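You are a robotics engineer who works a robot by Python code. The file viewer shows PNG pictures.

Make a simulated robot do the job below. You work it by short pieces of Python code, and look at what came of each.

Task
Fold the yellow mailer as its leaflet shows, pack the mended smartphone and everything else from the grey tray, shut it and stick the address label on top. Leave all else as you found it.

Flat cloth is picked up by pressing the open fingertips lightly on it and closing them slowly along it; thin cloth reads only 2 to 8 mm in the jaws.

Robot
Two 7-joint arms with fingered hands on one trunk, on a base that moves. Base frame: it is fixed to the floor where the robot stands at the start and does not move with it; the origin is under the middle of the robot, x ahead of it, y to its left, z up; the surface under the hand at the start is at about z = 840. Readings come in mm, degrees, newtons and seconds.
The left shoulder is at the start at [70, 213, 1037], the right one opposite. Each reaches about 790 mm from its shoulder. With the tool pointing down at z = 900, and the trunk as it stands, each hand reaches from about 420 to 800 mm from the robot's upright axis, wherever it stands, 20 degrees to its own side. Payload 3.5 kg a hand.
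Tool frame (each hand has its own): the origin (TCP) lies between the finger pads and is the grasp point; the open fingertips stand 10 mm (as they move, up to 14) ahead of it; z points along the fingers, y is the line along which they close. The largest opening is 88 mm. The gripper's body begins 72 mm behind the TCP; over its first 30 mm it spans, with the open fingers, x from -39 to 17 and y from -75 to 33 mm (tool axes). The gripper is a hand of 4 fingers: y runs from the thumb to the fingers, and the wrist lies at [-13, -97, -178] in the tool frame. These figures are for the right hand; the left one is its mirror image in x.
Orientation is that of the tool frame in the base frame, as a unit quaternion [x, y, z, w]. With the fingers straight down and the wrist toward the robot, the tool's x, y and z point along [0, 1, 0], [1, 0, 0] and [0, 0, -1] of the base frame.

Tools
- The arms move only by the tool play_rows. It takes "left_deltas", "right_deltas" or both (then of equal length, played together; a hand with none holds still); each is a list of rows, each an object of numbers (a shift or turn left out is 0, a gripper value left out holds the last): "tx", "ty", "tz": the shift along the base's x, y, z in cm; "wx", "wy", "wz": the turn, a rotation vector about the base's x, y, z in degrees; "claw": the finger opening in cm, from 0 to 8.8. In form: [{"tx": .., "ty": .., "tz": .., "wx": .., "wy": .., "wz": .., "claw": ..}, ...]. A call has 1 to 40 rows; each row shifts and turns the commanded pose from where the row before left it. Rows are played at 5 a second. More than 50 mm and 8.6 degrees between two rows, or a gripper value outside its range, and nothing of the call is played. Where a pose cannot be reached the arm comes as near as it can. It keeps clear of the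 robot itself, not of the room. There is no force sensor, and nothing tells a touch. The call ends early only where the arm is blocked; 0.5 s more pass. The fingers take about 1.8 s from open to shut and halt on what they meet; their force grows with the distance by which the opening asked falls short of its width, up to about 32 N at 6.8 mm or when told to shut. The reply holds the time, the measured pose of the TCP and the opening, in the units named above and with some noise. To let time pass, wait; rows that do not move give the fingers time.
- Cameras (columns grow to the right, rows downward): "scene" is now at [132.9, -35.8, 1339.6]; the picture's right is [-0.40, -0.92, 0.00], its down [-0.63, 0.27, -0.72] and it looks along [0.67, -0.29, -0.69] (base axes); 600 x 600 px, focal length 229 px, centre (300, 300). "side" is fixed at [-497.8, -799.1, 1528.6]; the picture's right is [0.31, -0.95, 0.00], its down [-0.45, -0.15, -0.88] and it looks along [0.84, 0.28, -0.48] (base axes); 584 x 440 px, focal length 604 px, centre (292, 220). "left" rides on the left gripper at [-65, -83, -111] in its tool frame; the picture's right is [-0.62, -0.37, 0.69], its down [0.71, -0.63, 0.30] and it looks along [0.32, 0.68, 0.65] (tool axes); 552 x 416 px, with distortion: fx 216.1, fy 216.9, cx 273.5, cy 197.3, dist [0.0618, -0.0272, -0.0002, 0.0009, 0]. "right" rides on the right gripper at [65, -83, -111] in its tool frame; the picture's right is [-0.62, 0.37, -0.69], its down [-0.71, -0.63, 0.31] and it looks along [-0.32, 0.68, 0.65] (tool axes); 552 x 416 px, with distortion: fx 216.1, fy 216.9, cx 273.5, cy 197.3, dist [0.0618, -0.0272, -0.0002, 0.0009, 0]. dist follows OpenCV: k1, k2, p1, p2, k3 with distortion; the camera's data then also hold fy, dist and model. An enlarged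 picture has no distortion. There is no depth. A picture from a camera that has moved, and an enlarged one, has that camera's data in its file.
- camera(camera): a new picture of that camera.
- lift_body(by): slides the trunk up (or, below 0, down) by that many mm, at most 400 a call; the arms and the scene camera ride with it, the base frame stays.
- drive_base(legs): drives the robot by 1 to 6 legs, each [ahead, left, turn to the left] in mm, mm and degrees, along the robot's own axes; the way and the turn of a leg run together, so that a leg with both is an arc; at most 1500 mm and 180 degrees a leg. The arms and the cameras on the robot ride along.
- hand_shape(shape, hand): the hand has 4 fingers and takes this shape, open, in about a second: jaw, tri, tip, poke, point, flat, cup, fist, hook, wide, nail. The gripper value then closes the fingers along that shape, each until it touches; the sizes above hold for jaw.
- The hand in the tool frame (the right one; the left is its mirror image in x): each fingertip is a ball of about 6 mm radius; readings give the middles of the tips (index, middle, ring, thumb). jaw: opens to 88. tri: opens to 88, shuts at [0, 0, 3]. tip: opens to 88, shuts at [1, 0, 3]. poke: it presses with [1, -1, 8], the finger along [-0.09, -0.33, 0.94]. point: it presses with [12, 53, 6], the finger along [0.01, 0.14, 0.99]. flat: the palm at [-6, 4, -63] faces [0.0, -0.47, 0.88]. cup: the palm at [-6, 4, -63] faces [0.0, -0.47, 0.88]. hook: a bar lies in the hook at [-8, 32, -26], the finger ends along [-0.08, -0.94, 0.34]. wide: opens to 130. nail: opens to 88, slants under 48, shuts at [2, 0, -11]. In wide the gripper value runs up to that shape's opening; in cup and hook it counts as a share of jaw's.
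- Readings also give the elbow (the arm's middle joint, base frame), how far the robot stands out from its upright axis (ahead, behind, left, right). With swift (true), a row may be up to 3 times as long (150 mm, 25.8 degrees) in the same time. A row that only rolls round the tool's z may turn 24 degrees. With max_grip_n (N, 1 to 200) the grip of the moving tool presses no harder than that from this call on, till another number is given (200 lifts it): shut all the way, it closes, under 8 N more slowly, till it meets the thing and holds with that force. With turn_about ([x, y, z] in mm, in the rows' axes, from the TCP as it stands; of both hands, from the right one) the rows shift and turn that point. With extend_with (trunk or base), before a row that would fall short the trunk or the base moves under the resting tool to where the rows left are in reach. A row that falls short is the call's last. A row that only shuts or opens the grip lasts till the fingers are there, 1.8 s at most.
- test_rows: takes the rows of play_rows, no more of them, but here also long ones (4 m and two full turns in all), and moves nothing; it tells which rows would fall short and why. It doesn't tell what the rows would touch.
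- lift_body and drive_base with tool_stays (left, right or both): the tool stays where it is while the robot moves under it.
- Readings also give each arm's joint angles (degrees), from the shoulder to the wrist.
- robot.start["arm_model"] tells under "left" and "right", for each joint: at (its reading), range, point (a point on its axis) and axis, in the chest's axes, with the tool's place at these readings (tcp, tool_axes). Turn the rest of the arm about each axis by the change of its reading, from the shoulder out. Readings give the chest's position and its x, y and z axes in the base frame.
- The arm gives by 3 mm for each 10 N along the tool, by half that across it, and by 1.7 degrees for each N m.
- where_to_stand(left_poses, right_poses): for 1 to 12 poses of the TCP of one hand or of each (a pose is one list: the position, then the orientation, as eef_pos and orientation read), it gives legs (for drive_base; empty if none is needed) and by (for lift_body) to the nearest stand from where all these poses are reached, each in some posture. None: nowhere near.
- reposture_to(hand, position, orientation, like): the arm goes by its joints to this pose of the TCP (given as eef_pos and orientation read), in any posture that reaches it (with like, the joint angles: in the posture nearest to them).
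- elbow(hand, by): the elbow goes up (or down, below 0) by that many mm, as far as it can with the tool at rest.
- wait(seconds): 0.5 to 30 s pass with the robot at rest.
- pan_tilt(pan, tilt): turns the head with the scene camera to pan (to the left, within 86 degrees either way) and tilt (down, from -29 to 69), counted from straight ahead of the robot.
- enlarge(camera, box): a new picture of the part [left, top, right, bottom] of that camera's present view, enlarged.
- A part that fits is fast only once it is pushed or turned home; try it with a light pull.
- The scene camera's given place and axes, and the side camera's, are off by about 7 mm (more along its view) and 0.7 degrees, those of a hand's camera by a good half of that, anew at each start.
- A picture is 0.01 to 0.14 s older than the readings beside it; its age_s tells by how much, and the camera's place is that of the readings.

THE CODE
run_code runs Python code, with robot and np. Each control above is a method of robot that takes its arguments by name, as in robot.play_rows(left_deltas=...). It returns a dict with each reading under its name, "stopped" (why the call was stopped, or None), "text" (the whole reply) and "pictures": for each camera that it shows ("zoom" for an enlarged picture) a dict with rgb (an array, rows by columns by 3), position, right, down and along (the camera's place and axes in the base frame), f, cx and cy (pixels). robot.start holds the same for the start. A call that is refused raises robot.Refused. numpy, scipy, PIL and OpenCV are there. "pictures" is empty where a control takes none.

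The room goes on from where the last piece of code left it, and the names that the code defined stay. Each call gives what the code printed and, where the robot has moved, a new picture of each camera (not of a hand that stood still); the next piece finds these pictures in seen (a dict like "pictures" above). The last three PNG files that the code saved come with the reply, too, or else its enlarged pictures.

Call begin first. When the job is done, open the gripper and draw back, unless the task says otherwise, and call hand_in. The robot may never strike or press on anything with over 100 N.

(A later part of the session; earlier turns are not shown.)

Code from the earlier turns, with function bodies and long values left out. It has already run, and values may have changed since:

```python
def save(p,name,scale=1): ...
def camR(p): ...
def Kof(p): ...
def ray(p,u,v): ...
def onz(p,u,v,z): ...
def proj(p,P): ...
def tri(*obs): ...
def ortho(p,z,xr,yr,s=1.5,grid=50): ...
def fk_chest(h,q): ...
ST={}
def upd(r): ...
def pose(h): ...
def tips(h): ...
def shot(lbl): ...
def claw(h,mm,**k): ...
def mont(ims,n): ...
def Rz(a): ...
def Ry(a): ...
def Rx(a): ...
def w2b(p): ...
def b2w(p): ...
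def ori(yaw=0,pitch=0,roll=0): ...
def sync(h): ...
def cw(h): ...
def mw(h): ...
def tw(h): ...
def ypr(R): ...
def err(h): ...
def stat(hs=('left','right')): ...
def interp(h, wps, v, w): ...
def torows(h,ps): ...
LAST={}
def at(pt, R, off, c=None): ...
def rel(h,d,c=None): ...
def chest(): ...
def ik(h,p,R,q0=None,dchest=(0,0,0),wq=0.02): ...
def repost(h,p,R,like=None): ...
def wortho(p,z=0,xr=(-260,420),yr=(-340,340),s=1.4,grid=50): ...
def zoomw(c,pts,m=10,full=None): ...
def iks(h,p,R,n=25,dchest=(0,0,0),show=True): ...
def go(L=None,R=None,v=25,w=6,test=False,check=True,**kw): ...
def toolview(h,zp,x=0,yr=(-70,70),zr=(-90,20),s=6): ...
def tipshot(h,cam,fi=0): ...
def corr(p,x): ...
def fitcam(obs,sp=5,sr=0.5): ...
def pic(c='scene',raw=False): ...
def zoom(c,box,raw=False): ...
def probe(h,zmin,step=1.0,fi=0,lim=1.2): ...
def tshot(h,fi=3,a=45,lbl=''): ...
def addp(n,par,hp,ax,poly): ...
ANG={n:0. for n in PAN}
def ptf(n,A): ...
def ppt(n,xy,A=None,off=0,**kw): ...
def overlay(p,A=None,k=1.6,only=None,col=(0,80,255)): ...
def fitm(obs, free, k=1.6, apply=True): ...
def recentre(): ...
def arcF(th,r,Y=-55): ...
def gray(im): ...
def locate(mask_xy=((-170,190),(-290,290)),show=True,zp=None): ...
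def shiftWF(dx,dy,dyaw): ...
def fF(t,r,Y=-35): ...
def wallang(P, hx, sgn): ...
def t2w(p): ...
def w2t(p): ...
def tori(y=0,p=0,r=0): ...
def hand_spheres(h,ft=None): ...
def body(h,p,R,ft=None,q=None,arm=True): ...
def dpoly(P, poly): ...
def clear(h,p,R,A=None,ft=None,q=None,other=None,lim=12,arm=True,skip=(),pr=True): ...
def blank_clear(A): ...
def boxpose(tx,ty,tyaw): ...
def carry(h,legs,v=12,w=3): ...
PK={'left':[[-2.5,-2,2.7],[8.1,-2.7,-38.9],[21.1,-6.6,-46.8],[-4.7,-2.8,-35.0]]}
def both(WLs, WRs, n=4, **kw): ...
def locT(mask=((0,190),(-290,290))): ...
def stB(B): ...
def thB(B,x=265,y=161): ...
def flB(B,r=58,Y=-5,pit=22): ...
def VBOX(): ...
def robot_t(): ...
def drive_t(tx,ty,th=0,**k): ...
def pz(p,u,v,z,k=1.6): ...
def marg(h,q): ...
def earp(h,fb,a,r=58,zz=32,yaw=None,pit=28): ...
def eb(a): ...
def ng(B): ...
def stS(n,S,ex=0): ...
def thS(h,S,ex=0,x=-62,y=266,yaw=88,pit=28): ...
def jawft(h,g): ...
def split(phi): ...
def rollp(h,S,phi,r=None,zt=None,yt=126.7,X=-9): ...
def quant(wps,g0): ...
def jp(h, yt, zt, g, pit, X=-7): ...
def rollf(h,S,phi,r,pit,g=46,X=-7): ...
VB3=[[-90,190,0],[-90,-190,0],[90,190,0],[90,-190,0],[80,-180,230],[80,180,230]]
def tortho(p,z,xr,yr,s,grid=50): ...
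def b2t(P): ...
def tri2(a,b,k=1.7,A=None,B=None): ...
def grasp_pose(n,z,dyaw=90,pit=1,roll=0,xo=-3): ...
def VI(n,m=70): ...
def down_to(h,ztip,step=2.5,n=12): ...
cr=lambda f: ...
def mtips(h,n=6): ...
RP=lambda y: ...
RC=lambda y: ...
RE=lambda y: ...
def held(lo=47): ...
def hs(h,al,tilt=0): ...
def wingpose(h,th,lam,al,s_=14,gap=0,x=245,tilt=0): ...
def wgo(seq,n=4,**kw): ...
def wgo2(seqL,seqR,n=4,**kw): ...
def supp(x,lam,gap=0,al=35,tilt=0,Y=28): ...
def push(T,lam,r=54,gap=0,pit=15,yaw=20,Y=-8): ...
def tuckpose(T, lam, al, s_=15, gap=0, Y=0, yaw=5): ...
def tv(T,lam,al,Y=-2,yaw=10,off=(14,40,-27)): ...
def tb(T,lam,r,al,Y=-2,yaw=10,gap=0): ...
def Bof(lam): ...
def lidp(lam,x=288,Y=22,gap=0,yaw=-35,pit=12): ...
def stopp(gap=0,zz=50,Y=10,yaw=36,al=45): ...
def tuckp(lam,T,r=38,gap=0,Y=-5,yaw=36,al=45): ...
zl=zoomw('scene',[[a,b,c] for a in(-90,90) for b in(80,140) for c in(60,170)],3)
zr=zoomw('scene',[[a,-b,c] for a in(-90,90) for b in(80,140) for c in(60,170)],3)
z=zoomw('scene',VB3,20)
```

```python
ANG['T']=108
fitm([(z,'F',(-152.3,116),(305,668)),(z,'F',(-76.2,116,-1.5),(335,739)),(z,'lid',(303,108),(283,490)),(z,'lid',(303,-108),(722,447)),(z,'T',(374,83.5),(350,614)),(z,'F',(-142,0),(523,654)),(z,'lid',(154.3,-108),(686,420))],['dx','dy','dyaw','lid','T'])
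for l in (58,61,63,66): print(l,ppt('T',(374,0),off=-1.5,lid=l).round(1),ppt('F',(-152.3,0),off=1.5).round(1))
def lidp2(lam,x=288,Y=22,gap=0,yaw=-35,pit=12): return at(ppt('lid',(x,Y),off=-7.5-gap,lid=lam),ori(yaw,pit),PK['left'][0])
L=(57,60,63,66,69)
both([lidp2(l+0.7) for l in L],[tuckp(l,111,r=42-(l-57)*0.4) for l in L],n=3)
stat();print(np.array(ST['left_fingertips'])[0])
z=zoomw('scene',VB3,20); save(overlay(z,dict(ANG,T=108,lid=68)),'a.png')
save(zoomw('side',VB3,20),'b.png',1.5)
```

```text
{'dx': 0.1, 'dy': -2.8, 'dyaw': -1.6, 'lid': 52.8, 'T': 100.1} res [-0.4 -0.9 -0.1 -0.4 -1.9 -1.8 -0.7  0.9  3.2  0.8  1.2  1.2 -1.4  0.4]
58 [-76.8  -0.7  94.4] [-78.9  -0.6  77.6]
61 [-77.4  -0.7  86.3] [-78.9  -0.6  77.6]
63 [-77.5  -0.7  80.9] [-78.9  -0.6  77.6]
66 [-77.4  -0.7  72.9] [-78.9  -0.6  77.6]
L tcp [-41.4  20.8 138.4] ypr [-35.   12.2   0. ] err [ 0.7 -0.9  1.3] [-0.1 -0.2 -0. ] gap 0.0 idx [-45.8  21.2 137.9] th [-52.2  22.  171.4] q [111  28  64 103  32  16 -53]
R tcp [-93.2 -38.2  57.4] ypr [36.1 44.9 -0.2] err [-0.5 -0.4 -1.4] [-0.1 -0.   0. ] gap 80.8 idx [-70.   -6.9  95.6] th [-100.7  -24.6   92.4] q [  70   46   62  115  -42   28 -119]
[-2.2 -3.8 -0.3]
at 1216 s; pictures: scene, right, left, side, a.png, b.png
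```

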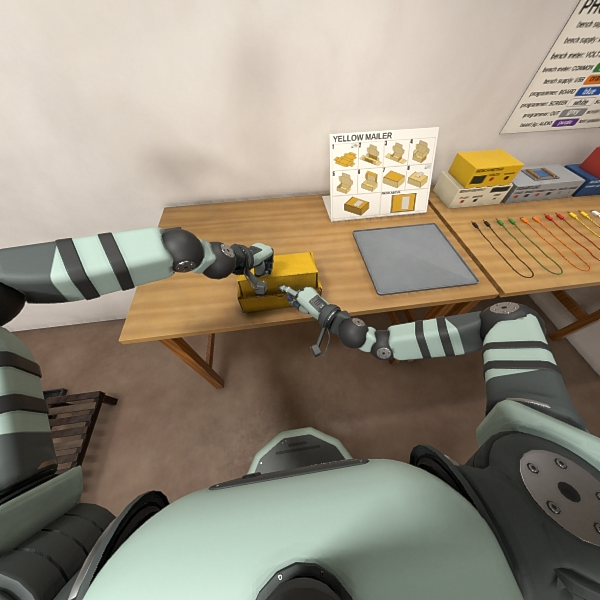

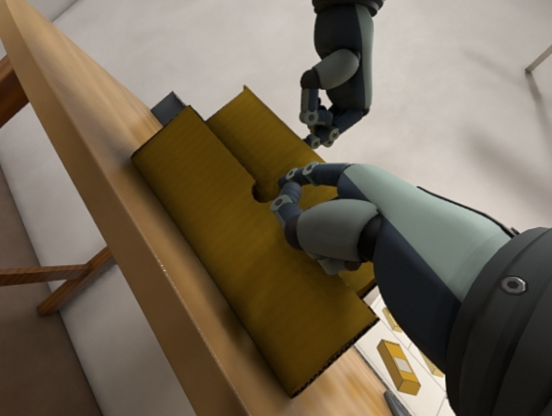

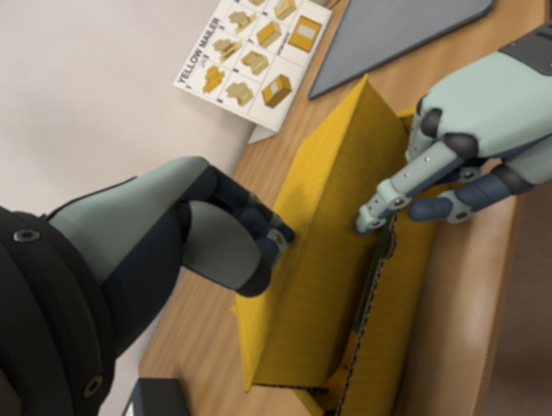

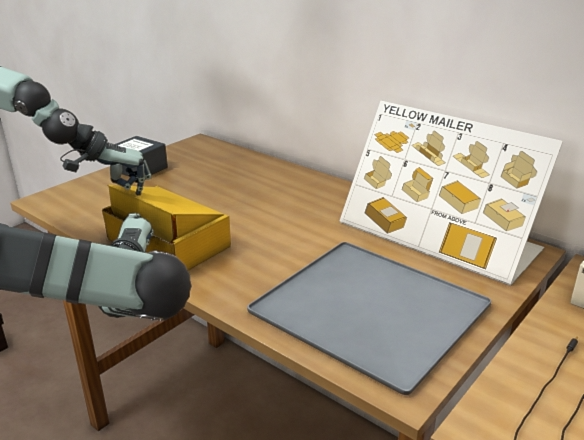

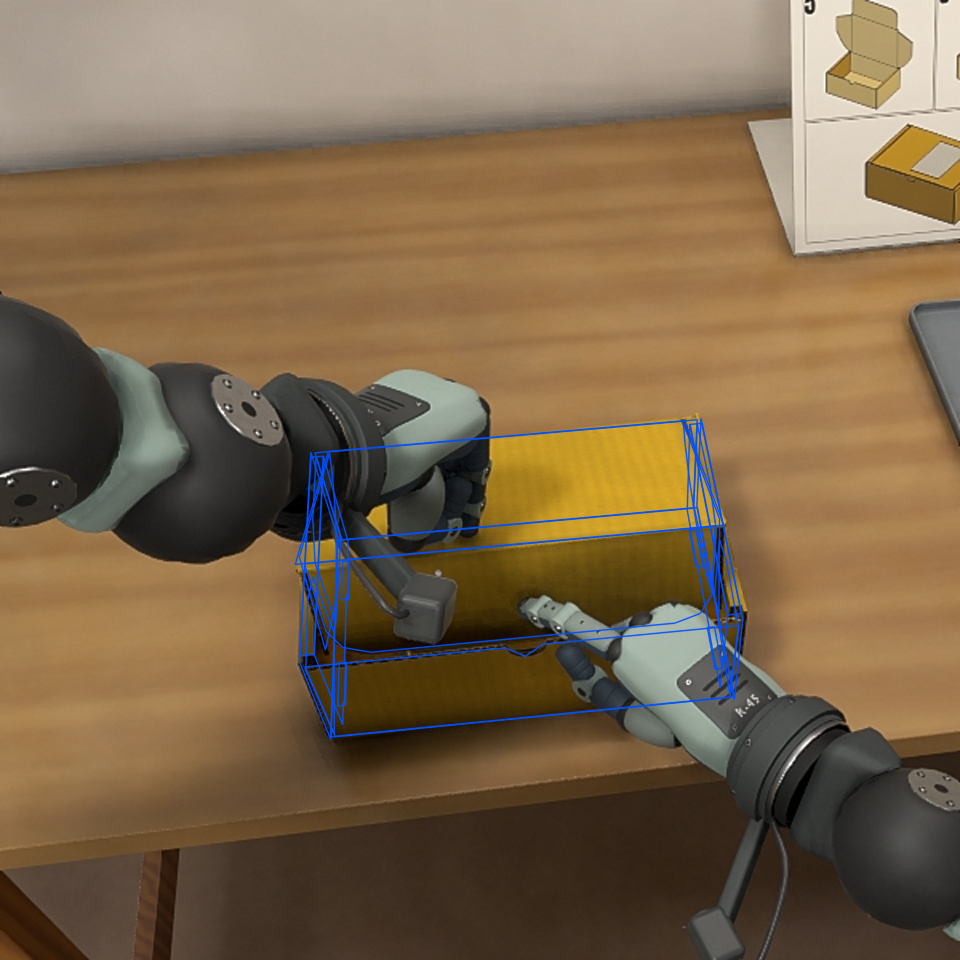

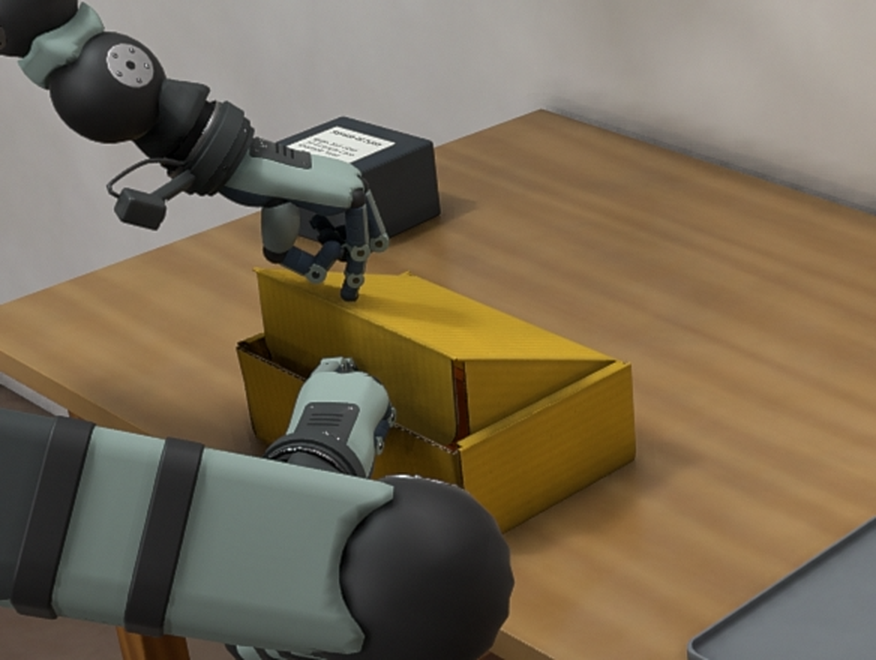

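```python
go(R=[rel('right',[-12,0,2])],v=3)
go(R=[rel('right',[-40,-120,40])],v=20)
for l in (75,81,86,89,91):
    go(L=[lidp2(l,x=286,Y=12)],v=3)
    print(l,cw('left')[0].round(1),err('left')[0].round(1),tw('left')[0].round(1),np.array(ST['left_fingertips'])[0])
z=zoomw('scene',VB3,20); save(overlay(z,dict(ANG,T=91,lid=90.5)),'a.png')
save(zoomw('side',[[a,b,c] for a in (-80,80) for b in(-120,120) for c in (0,110)]),'b.png',1.5)
```

```text
75 [-45.   11.8 125.1] [ 1.5 -0.5 -0.1] [-42.8   8.  122.2] [-2.3  1.8  3.2]
81 [-48.8  11.9 111.8] [ 0.2 -1.7 -0.2] [-47.1   6.2 110. ] [-2.5  3.1  2.3]
86 [-50.8  11.9 100.5] [ 1.2 -0.4 -0.6] [-53.7  11.1  97.8] [-2.7 -3.5  1.4]
89 [-51.6  11.9  93.6] [ 0.1 -1.7  0.3] [-51.5   7.2  91.2] [-2.5  1.2  3. ]
91 [-51.9  12.   89. ] [ 0.7 -0.5 -0.6] [-49.1   9.5  86.4] [-0.5  2.3  2.5]
at 1226 s; pictures: scene, right, left, side, a.png, b.png
```

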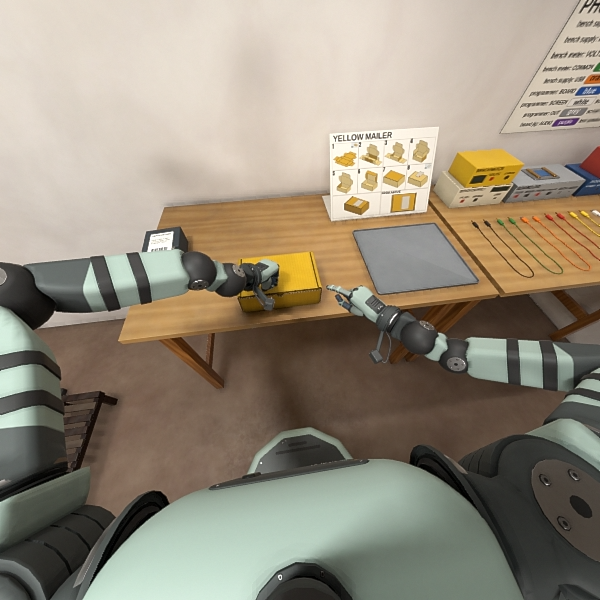

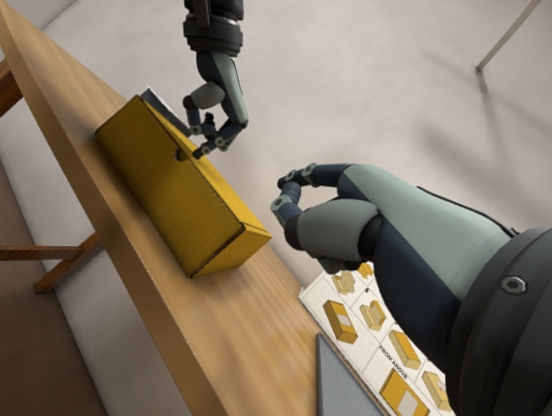

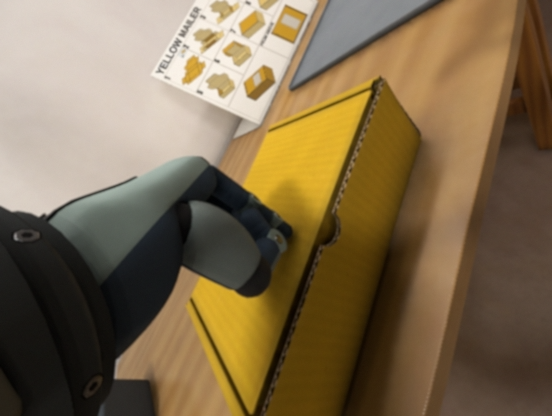

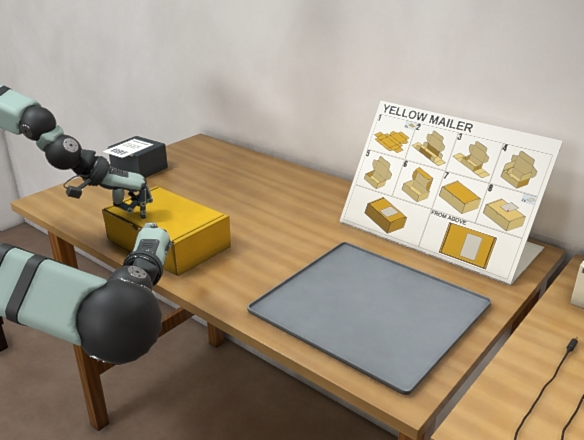

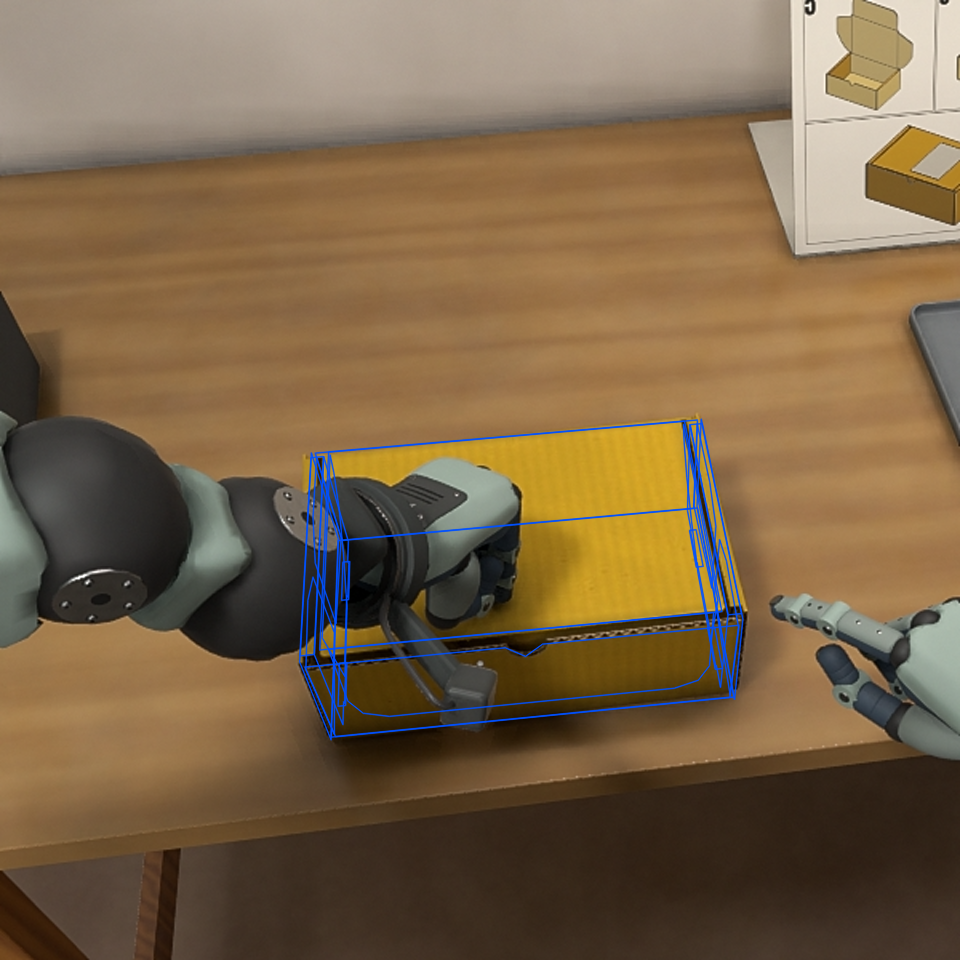

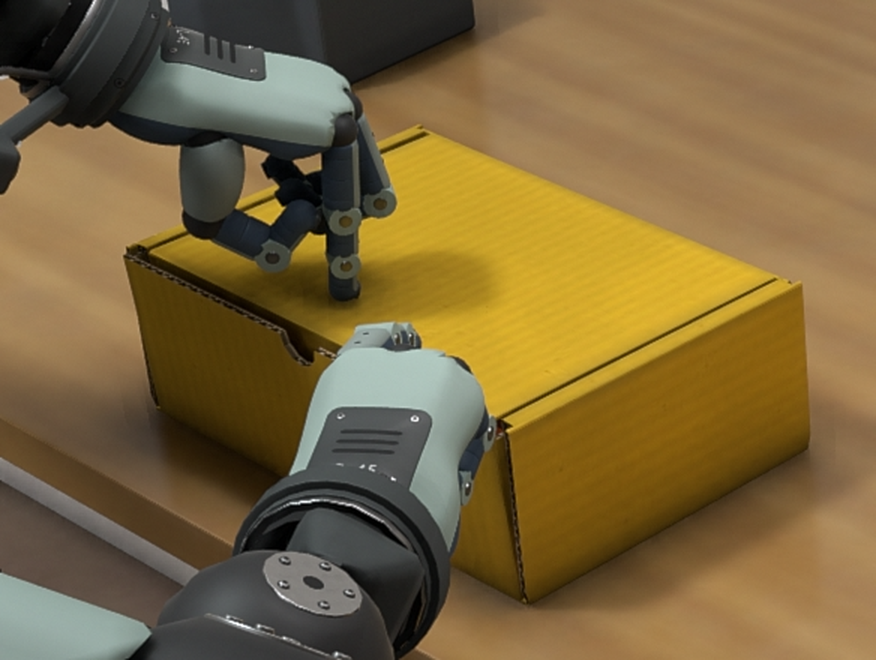

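```python
go(L=[rel('left',[0,0,-2.5])],v=1.5,check=False)
print(cw('left')[0].round(1),err('left')[0].round(1),tw('left')[0].round(1))
VF=[[a,b,c] for a in (-80,80) for b in(-120,120) for c in (0,110)]
s0=zoomw('side',VF)
go(L=[rel('left',[0,0,14])],v=2,check=False)
upd(robot.wait(seconds=1))
print(cw('left')[0].round(1),err('left')[0].round(1),tw('left')[0].round(1))
s1=zoomw('side',VF)
save(np.hstack([s0['rgb'],s1['rgb']]),'b.png',1.2)
```

```text
[-51.9  12.   86.5] [ 1.4 -0.7 -0.4] [-51.1   9.7  83.6]
[-51.9  12.  100.5] [ 1.6 -0.2 -0.9] [-50.8   9.7  97.8]
at 1230 s; pictures: scene, left, side, b.png
```

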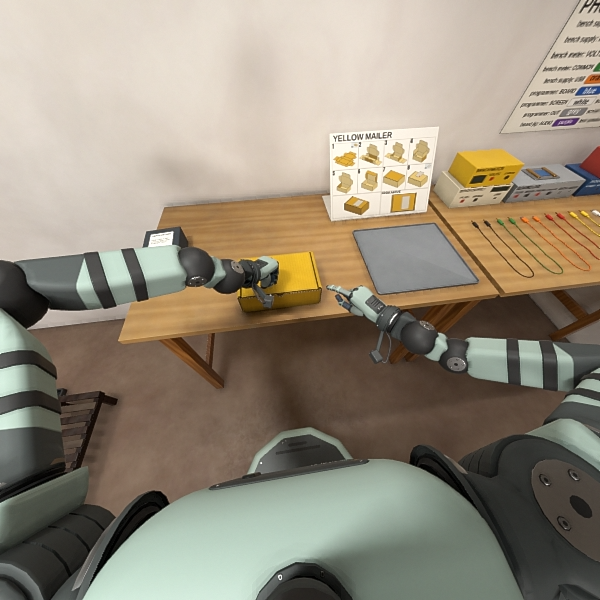

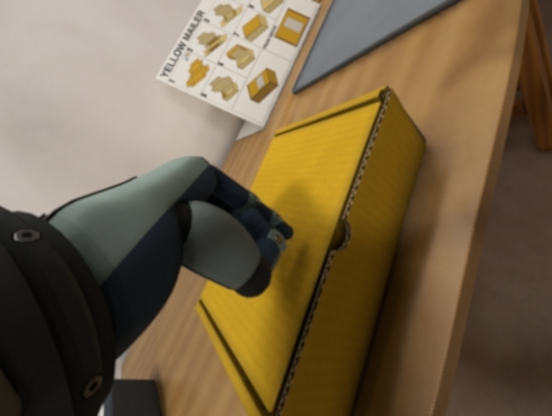

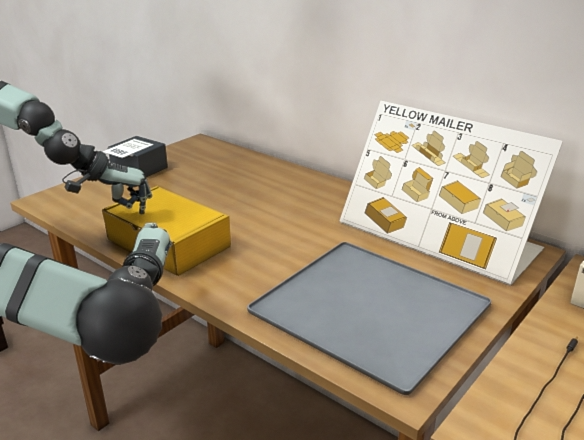

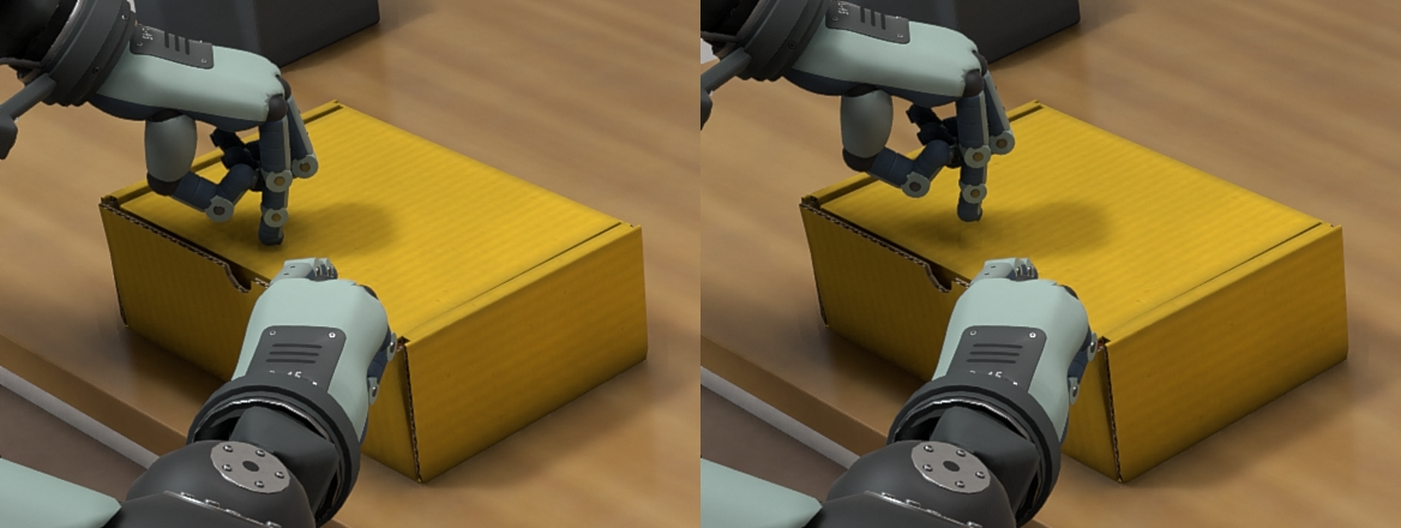

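```python
go(L=[rel('left',[0,0,60]),([-130,330,260],ori(-35,12))],R=[([-130,-300,200],ori(36,35))],v=25)
upd(robot.wait(seconds=5))
ANG.update(lid=91.5,T=91,Wl=89,Wr=89)
z=zoomw('scene',VF,15); save(z,'a.png',1.6)
VD=[t2w([a,b,c]) for a in(250,420) for b in(320,450) for c in(0,80)]
zd=zoomw('scene',VD,5); save(zd,'b.png',1.6)
sd=zoomw('side',VD,5); save(sd,'c.png',1.6)
```

```text
at 1240 s; pictures: scene, right, left, side, a.png, b.png, c.png
```

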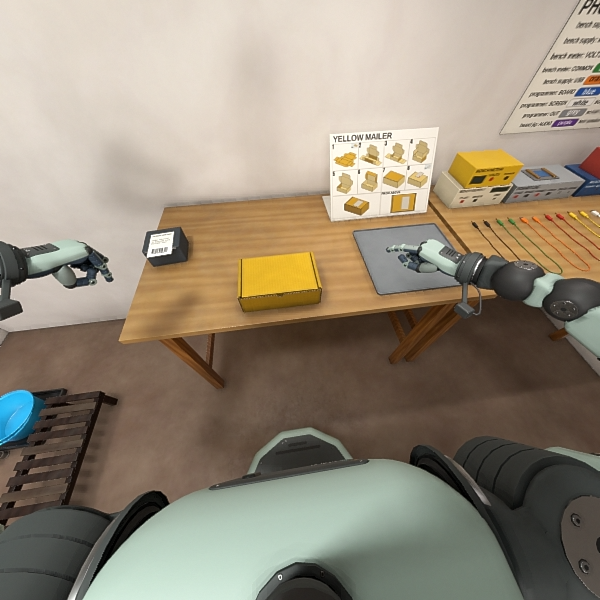

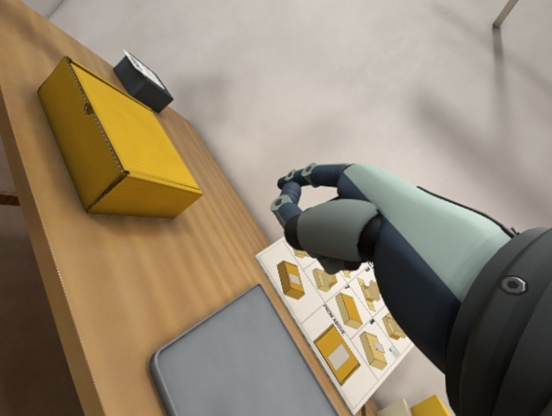

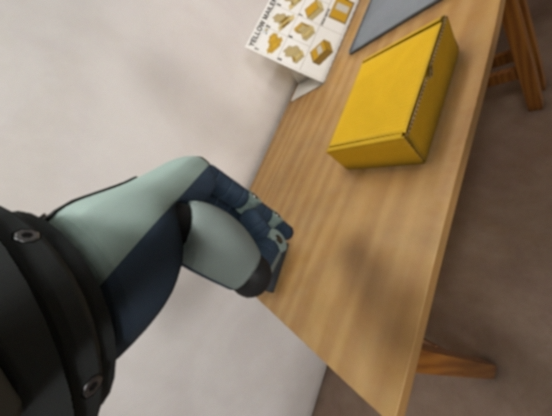

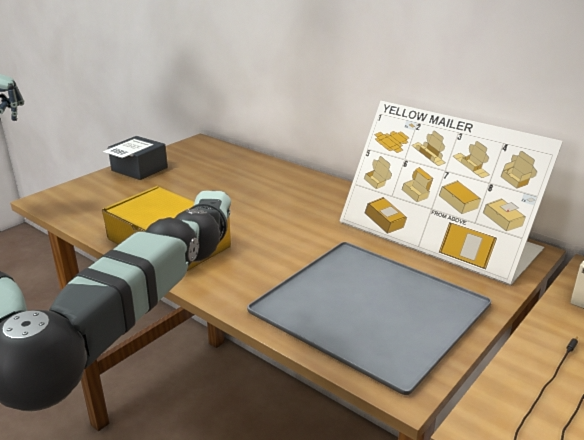

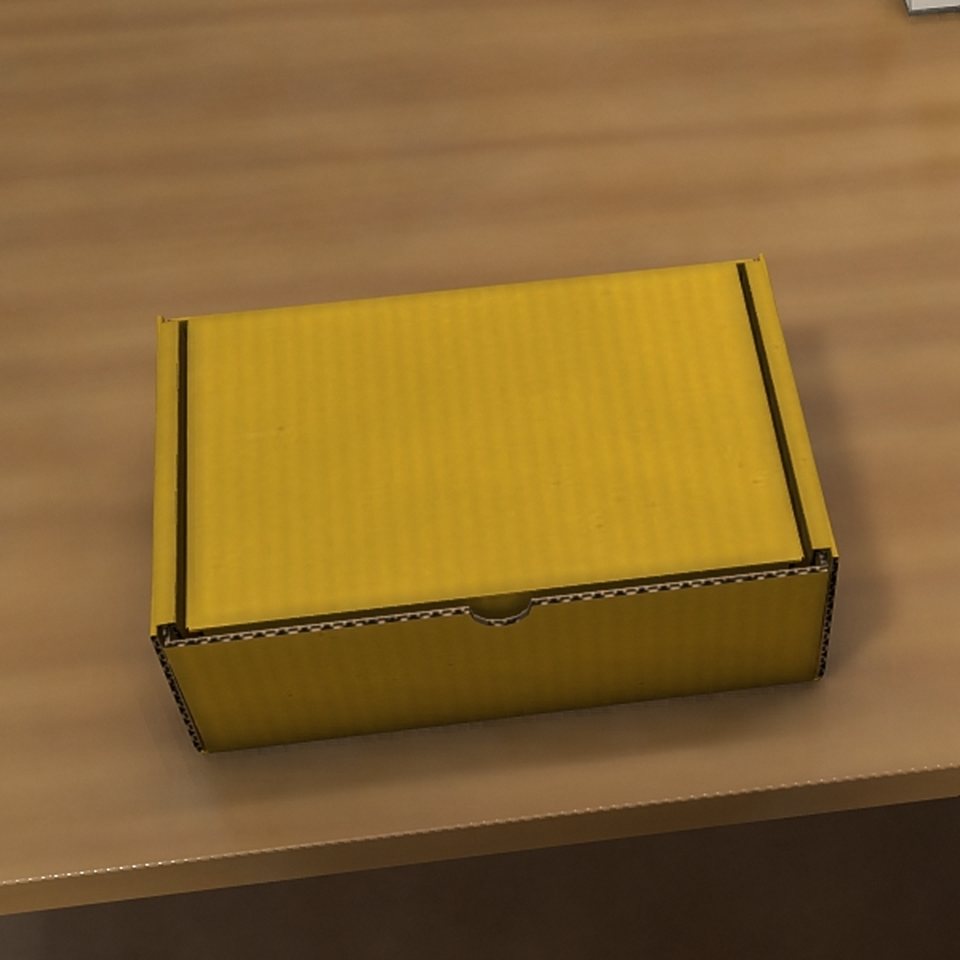

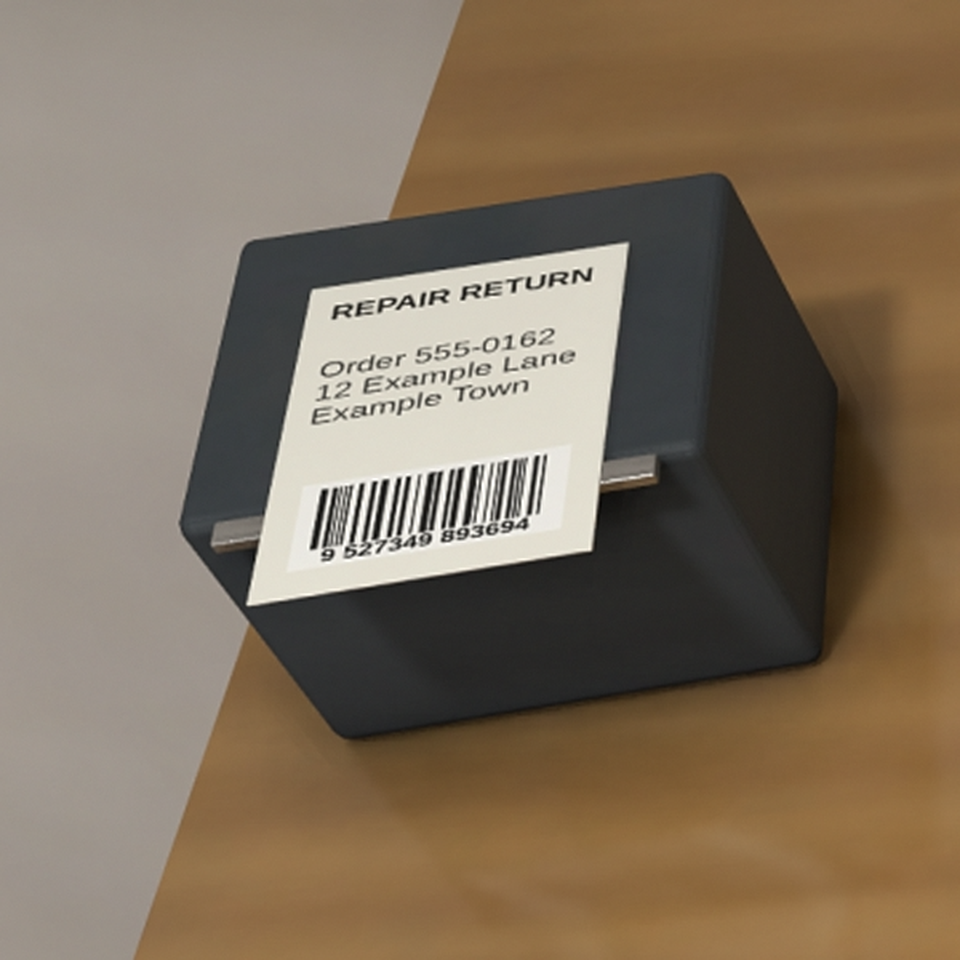

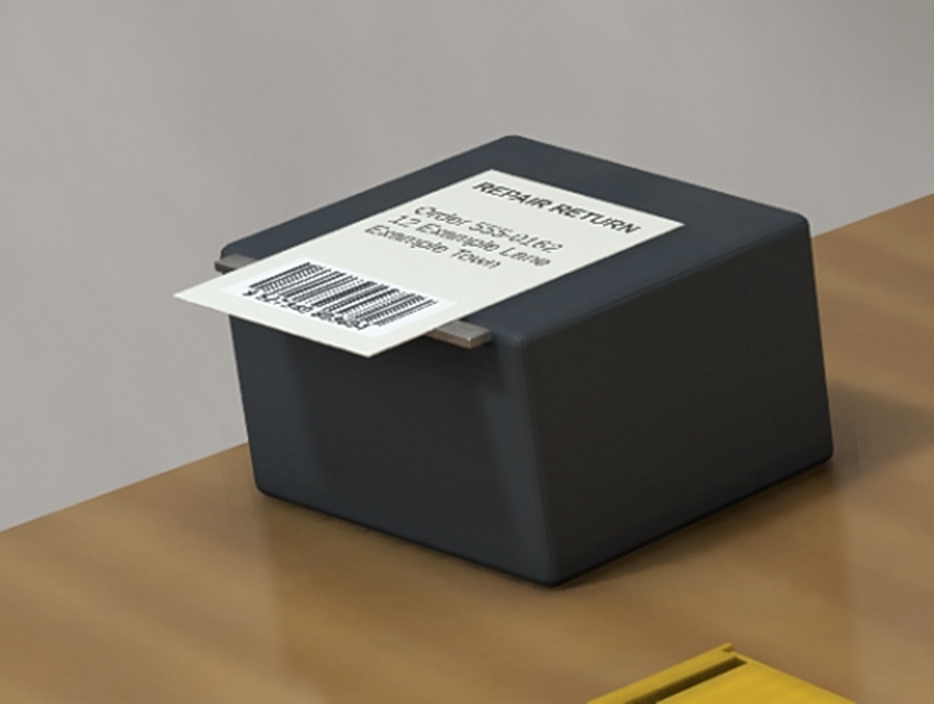

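```python
f=pic('scene')
for uv,zz in (((117,400),0),((117,400),300),((80,470),0),((80,470),300)): print(uv,zz,w2t(b2w(onz(f,*uv,zz))).round(0))
upd(robot.pan_tilt(pan=60,tilt=62))
f2=pic('scene'); save(f2,'a.png',1.5)
print(LAST['r'].get('stands out'), ST.get('stands out'))
```

```text
(117, 400) 0 [  92. 1039. -840.]
(117, 400) 300 [   0.  821. -540.]
(80, 470) 0 [-233. 1121. -840.]
(80, 470) 300 [-257.  885. -540.]
[516.0, 265.0, 565.0, 571.0] [516.0, 265.0, 565.0, 571.0]
at 1242 s; pictures: scene, side, a.png
```

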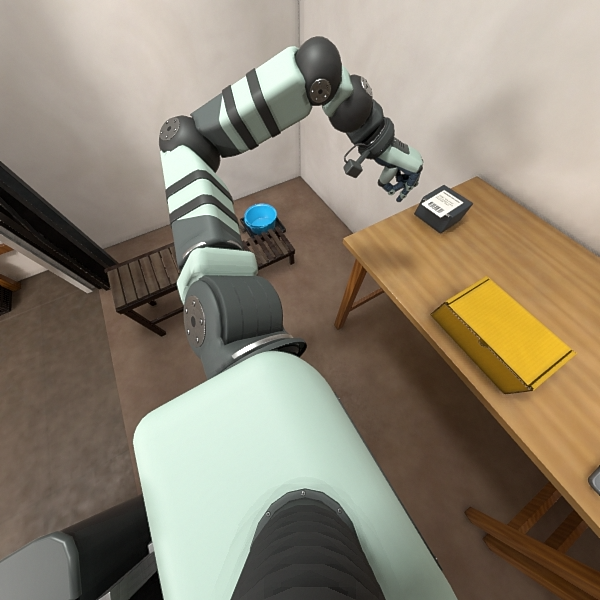

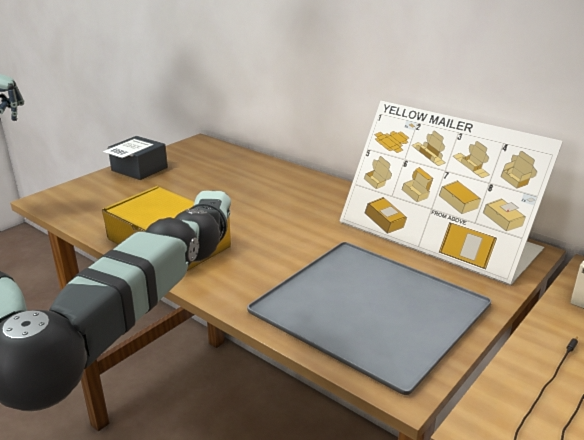

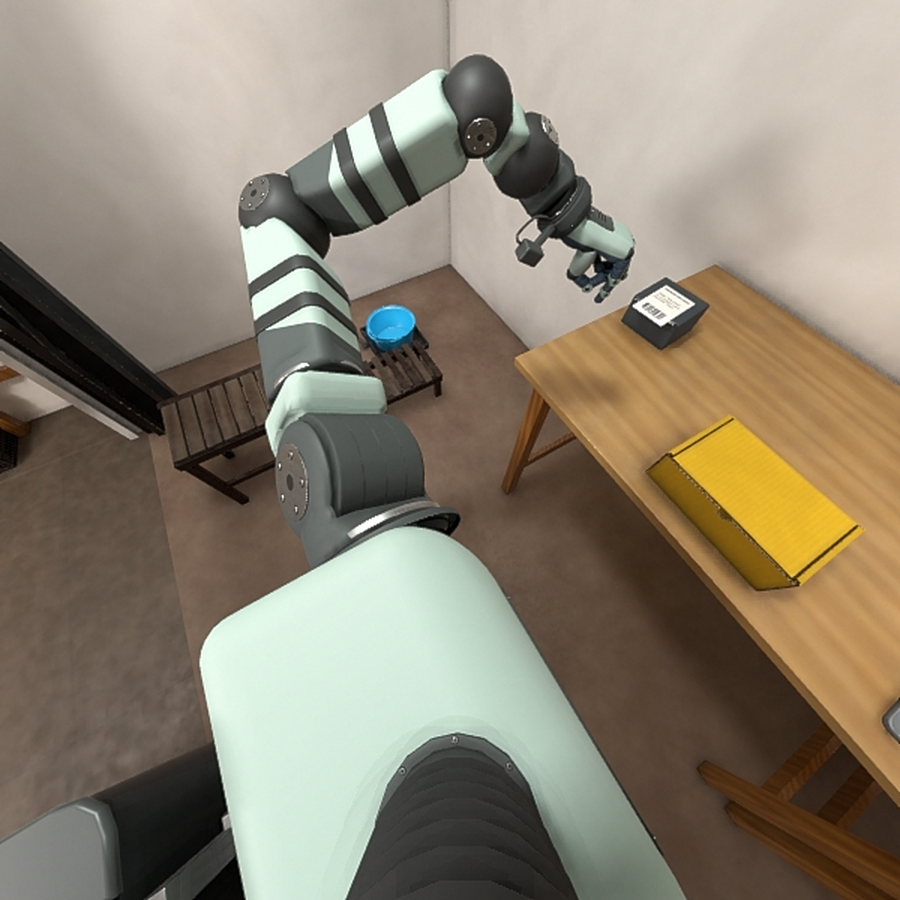

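```python
upd(robot.pan_tilt(pan=-8,tilt=55))
drive_t(-420,330)
zd2=zoomw('scene',VD,5); save(zd2,'a.png',1.6)
stat()
```

```text
robot (array([-419. ,  329.8,    0. ]), 0.10000000000000142)
L tcp [-61.2 660.4 260.2] ypr [-35.   12.1   0. ] err [0. 0. 0.] [0. 0. 0.] gap 0.0 idx [-61.8 658.4 258.4] th [-72.  661.  292.5] q [142  80  62 108  60 -19 -86]
R tcp [-61.7  29.  200.6] ypr [35.7 34.8  0.2] err [0. 0. 0.] [0. 0. 0.] gap 80.8 idx [-33.8  63.4 230. ] th [-64.1  46.1 234.7] q [105  98  75 121  20 -11 -96]
at 1247 s; pictures: scene, right, left, side, a.png
```

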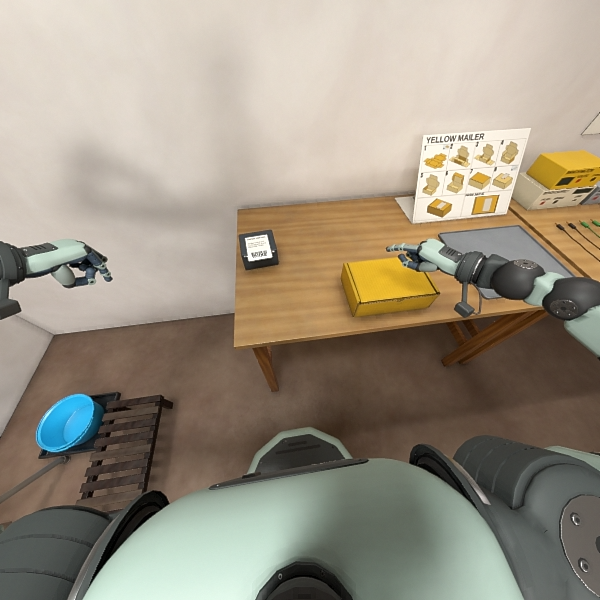

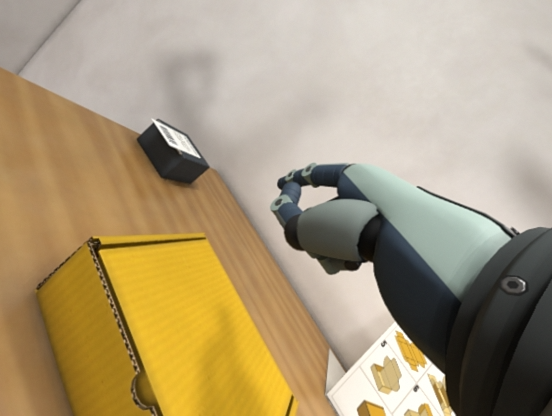

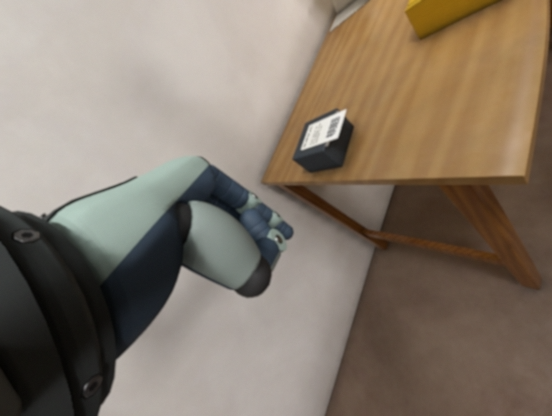

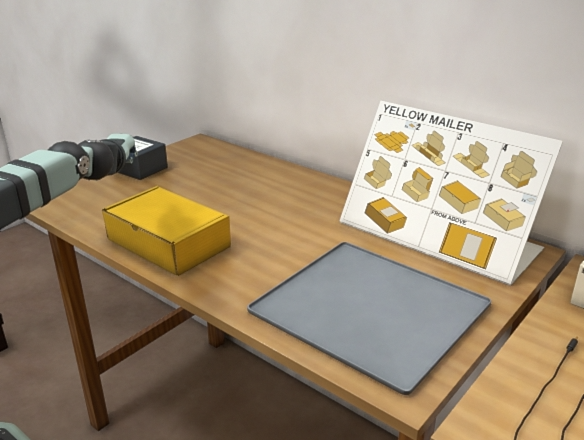

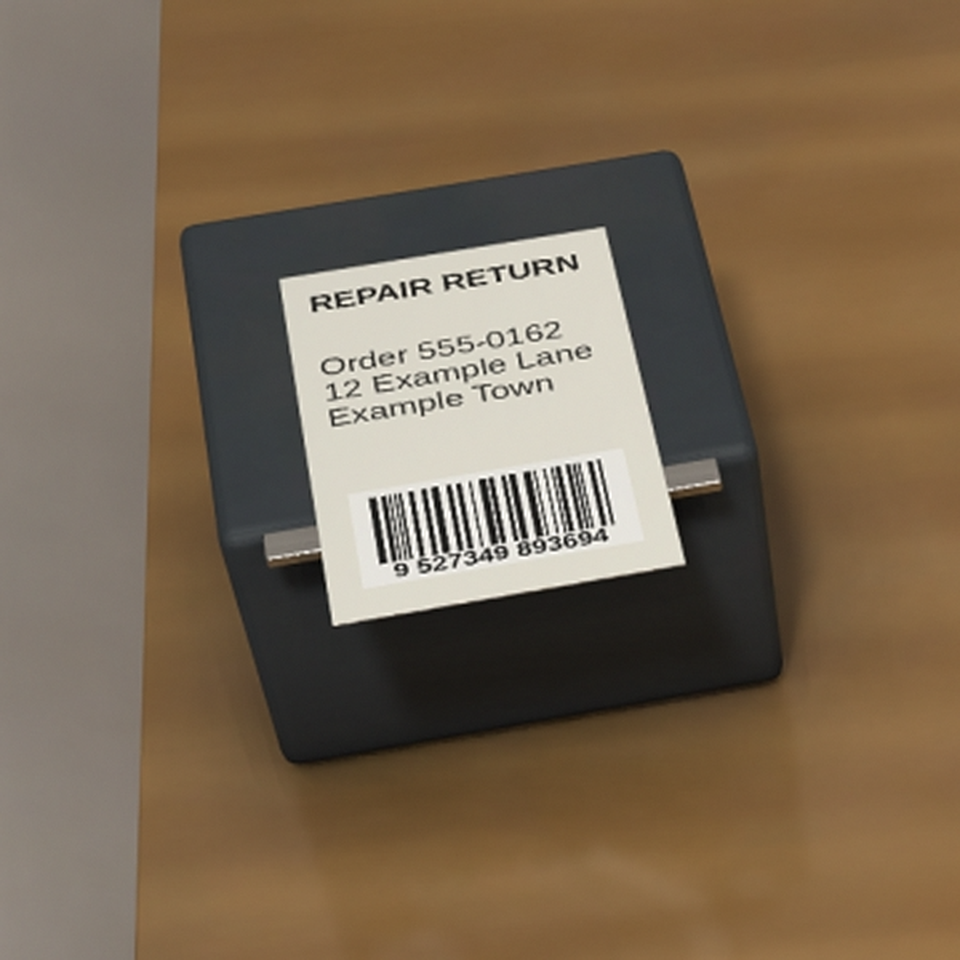

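```python
k=lambda uv:((uv[0]+.5)/1.6-.5,(uv[1]+.5)/1.6-.5)
pts={'FL':((311,289),(279,278)),'FR':((630,242),(605,226)),'NR':((592,550),(686,564)),'NL':((246,606),(332,626)),'barR':((657,471),(720,479)),'barL':((212,541),(266,558)),'botNL':((345,739),(292,763)),'botNR':((820,660),(781,679))}
LB={}
for n,(a,b) in pts.items():
    X,r=tri((zd,*k(a)),(zd2,*k(b))); LB[n]=b2w(X); print(n,LB[n].round(1),r)
print(np.linalg.norm(LB['FL']-LB['NL']),np.linalg.norm(LB['FR']-LB['NR']),np.linalg.norm(LB['FL']-LB['FR']),np.linalg.norm(LB['NL']-LB['NR']))
d=(LB['FL']+LB['FR']-LB['NL']-LB['NR'])/2; LY=np.degrees(np.arctan2(d[1],d[0])); print('yaw',LY)
def palmup(yaw,tilt):
    # thumb on top, fingers below; tool z tilt degrees below horizontal
    return ori(yaw,90-tilt)@Rz(180)
NM=(LB['NL']+LB['NR'])/2
for dy in (0,-150):
  for name,R in (('palmup',palmup(LY,5)),('palmup-20',palmup(LY-20,5)),('thumb below',ori(LY,65))):
    print(name,dy); S=iks('left',NM+[10,0,0],R,n=14,dchest=(0,dy,0),show=False)
    for q,m,pp in S[:3]: print('    ',q.round(0),round(m),pp[3].round(0),pp[4].round(0))
```

```text
FL [246.3 424.8  76.6] [0.5, 0.5]
FR [254.2 349.2  75.7] [0.5, 0.5]
NR [140.2 338.3  75.7] [0.6, 0.6]
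NL [132.8 414.2  76. ] [0.6, 0.6]
barR [167.8 329.   73.7] [0.8, 0.8]
barL [157.5 428.3  74.6] [0.9, 0.9]
botNL [164.9 437.4   1.9] [0.5, 0.5]
botNR [175.1 321.1   1.8] [0.8, 0.8]
114.03489977987068 114.55118423218998 76.07748944432363 76.2220180660006
yaw 5.40451689773455
palmup 0
     [ 71.   8. 107.  65.  49.  59. 118.] 31 [-189.  562.  230.] [-34. 401. 235.]
     [ 109.  -17.   24.   69.   34.    9. -168.] 4 [-199.  450.  386.] [-66. 341. 244.]
palmup-20 0
     [ 80.  19.  89.  75.  40.  35. 114.] 42 [-187.  619.  269.] [-42. 451. 240.]
     [ 115.  -21.    1.   79.   -2.   13. -171.] 1 [-210.  442.  411.] [-61. 414. 247.]
thumb below 0
     [ 81.   1.  33.  62. -45.  79. -77.] 24 [-184.  535.  247.] [-79. 437.  76.]
     [  66.    4.   55.   53.  -66.   60. -110.] 18 [-207.  545.  185.] [-92. 425.  35.]
palmup -150
     [ 78.  33.  93.  81.  47.  44. 124.] 37 [-212.  532.  266.] [-44. 387. 244.]
     [ 116.  -10.   -1.   85.    7.   15. -164.] 8 [-198.  345.  423.] [-59. 339. 248.]
palmup-20 -150
     [ 86.  41.  78.  84.  31.  22. 109.] 53 [-231.  570.  296.] [-56. 442. 239.]
     [ 111.  -18.  -31.   84.  -32.   23. -171.] 1 [-196.  319.  397.] [-51. 410. 253.]
thumb below -150
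     [ 90.  12.  12.  73. -52.  79. -62.] 32 [-181.  452.  292.] [-82. 430.  93.]
     [  56.   29.   80.   69.  -65.   34. -122.] 19 [-249.  517.  162.] [-113.  399.   30.]
at 1247 s; pictures: none, as the robot has not moved
```

```python
drive_t(-420,190)
upd(robot.hand_shape(shape='jaw',hand='left')); claw('left',30)
Rl=palmup(LY,4); u=Rz(LY)@np.array([1,0,0.]); NM[2]=75.5
PINCH=at(NM+13*u,Rl,[0,-0.5,3])
qg=clear('left',*PINCH,ft=jawft('left',30),q=np.array([78,33,93,81,47,44,124.]),lim=30)
p=np.array([20,480,260.]); q,e,_=ik('left',p,Rl,qg); print(q.round(),e,marg('left',q))
repost('left',p,Rl,q)
go(L=[(PINCH[0]-60*u+[0,0,60],Rl),(PINCH[0]-40*u,Rl)],v=20)
go(L=[(PINCH[0]-24*u,Rl)],v=8)
stat(('left',)); print(tw('left').round(1))
VL=[NM+np.array([a,b,c]) for a in(-60,130) for b in(-70,70) for c in(-40,30)]
save(zoomw('scene',VL,5),'a.png',1.4); save(zoomw('side',VL,5),'b.png',1.5)
```

```text
robot (array([-418.5,  191.4,    0. ]), 0.10000000000000142)
[146. 377.  75.] ik0 [ 78  32  93  81  46  45 124] [(18, 'disp', 'midtip'), (28, 'table', 'ringPIP')]
[108.  58.  95. 119.  82.  27. 153.] 0.01589360977866118 2.000000000000128
L tcp [122.4 373.6  75.5] ypr [-175.3  -86.2   -0.7] err [-0.1 -1.3  0.3] [ 0.1 -0.2  0. ] gap 28.9 idx [124.3 379.1  53.8] th [127.3 373.9  96.9] q [ 92  31  71  89  45  41 144]
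[[124.3 379.1  53.8]
 [125.6 364.8  53.6]
 [123.3 350.9  54.2]
 [127.3 373.9  96.9]]
at 1262 s; pictures: scene, right, left, side, a.png, b.png
```

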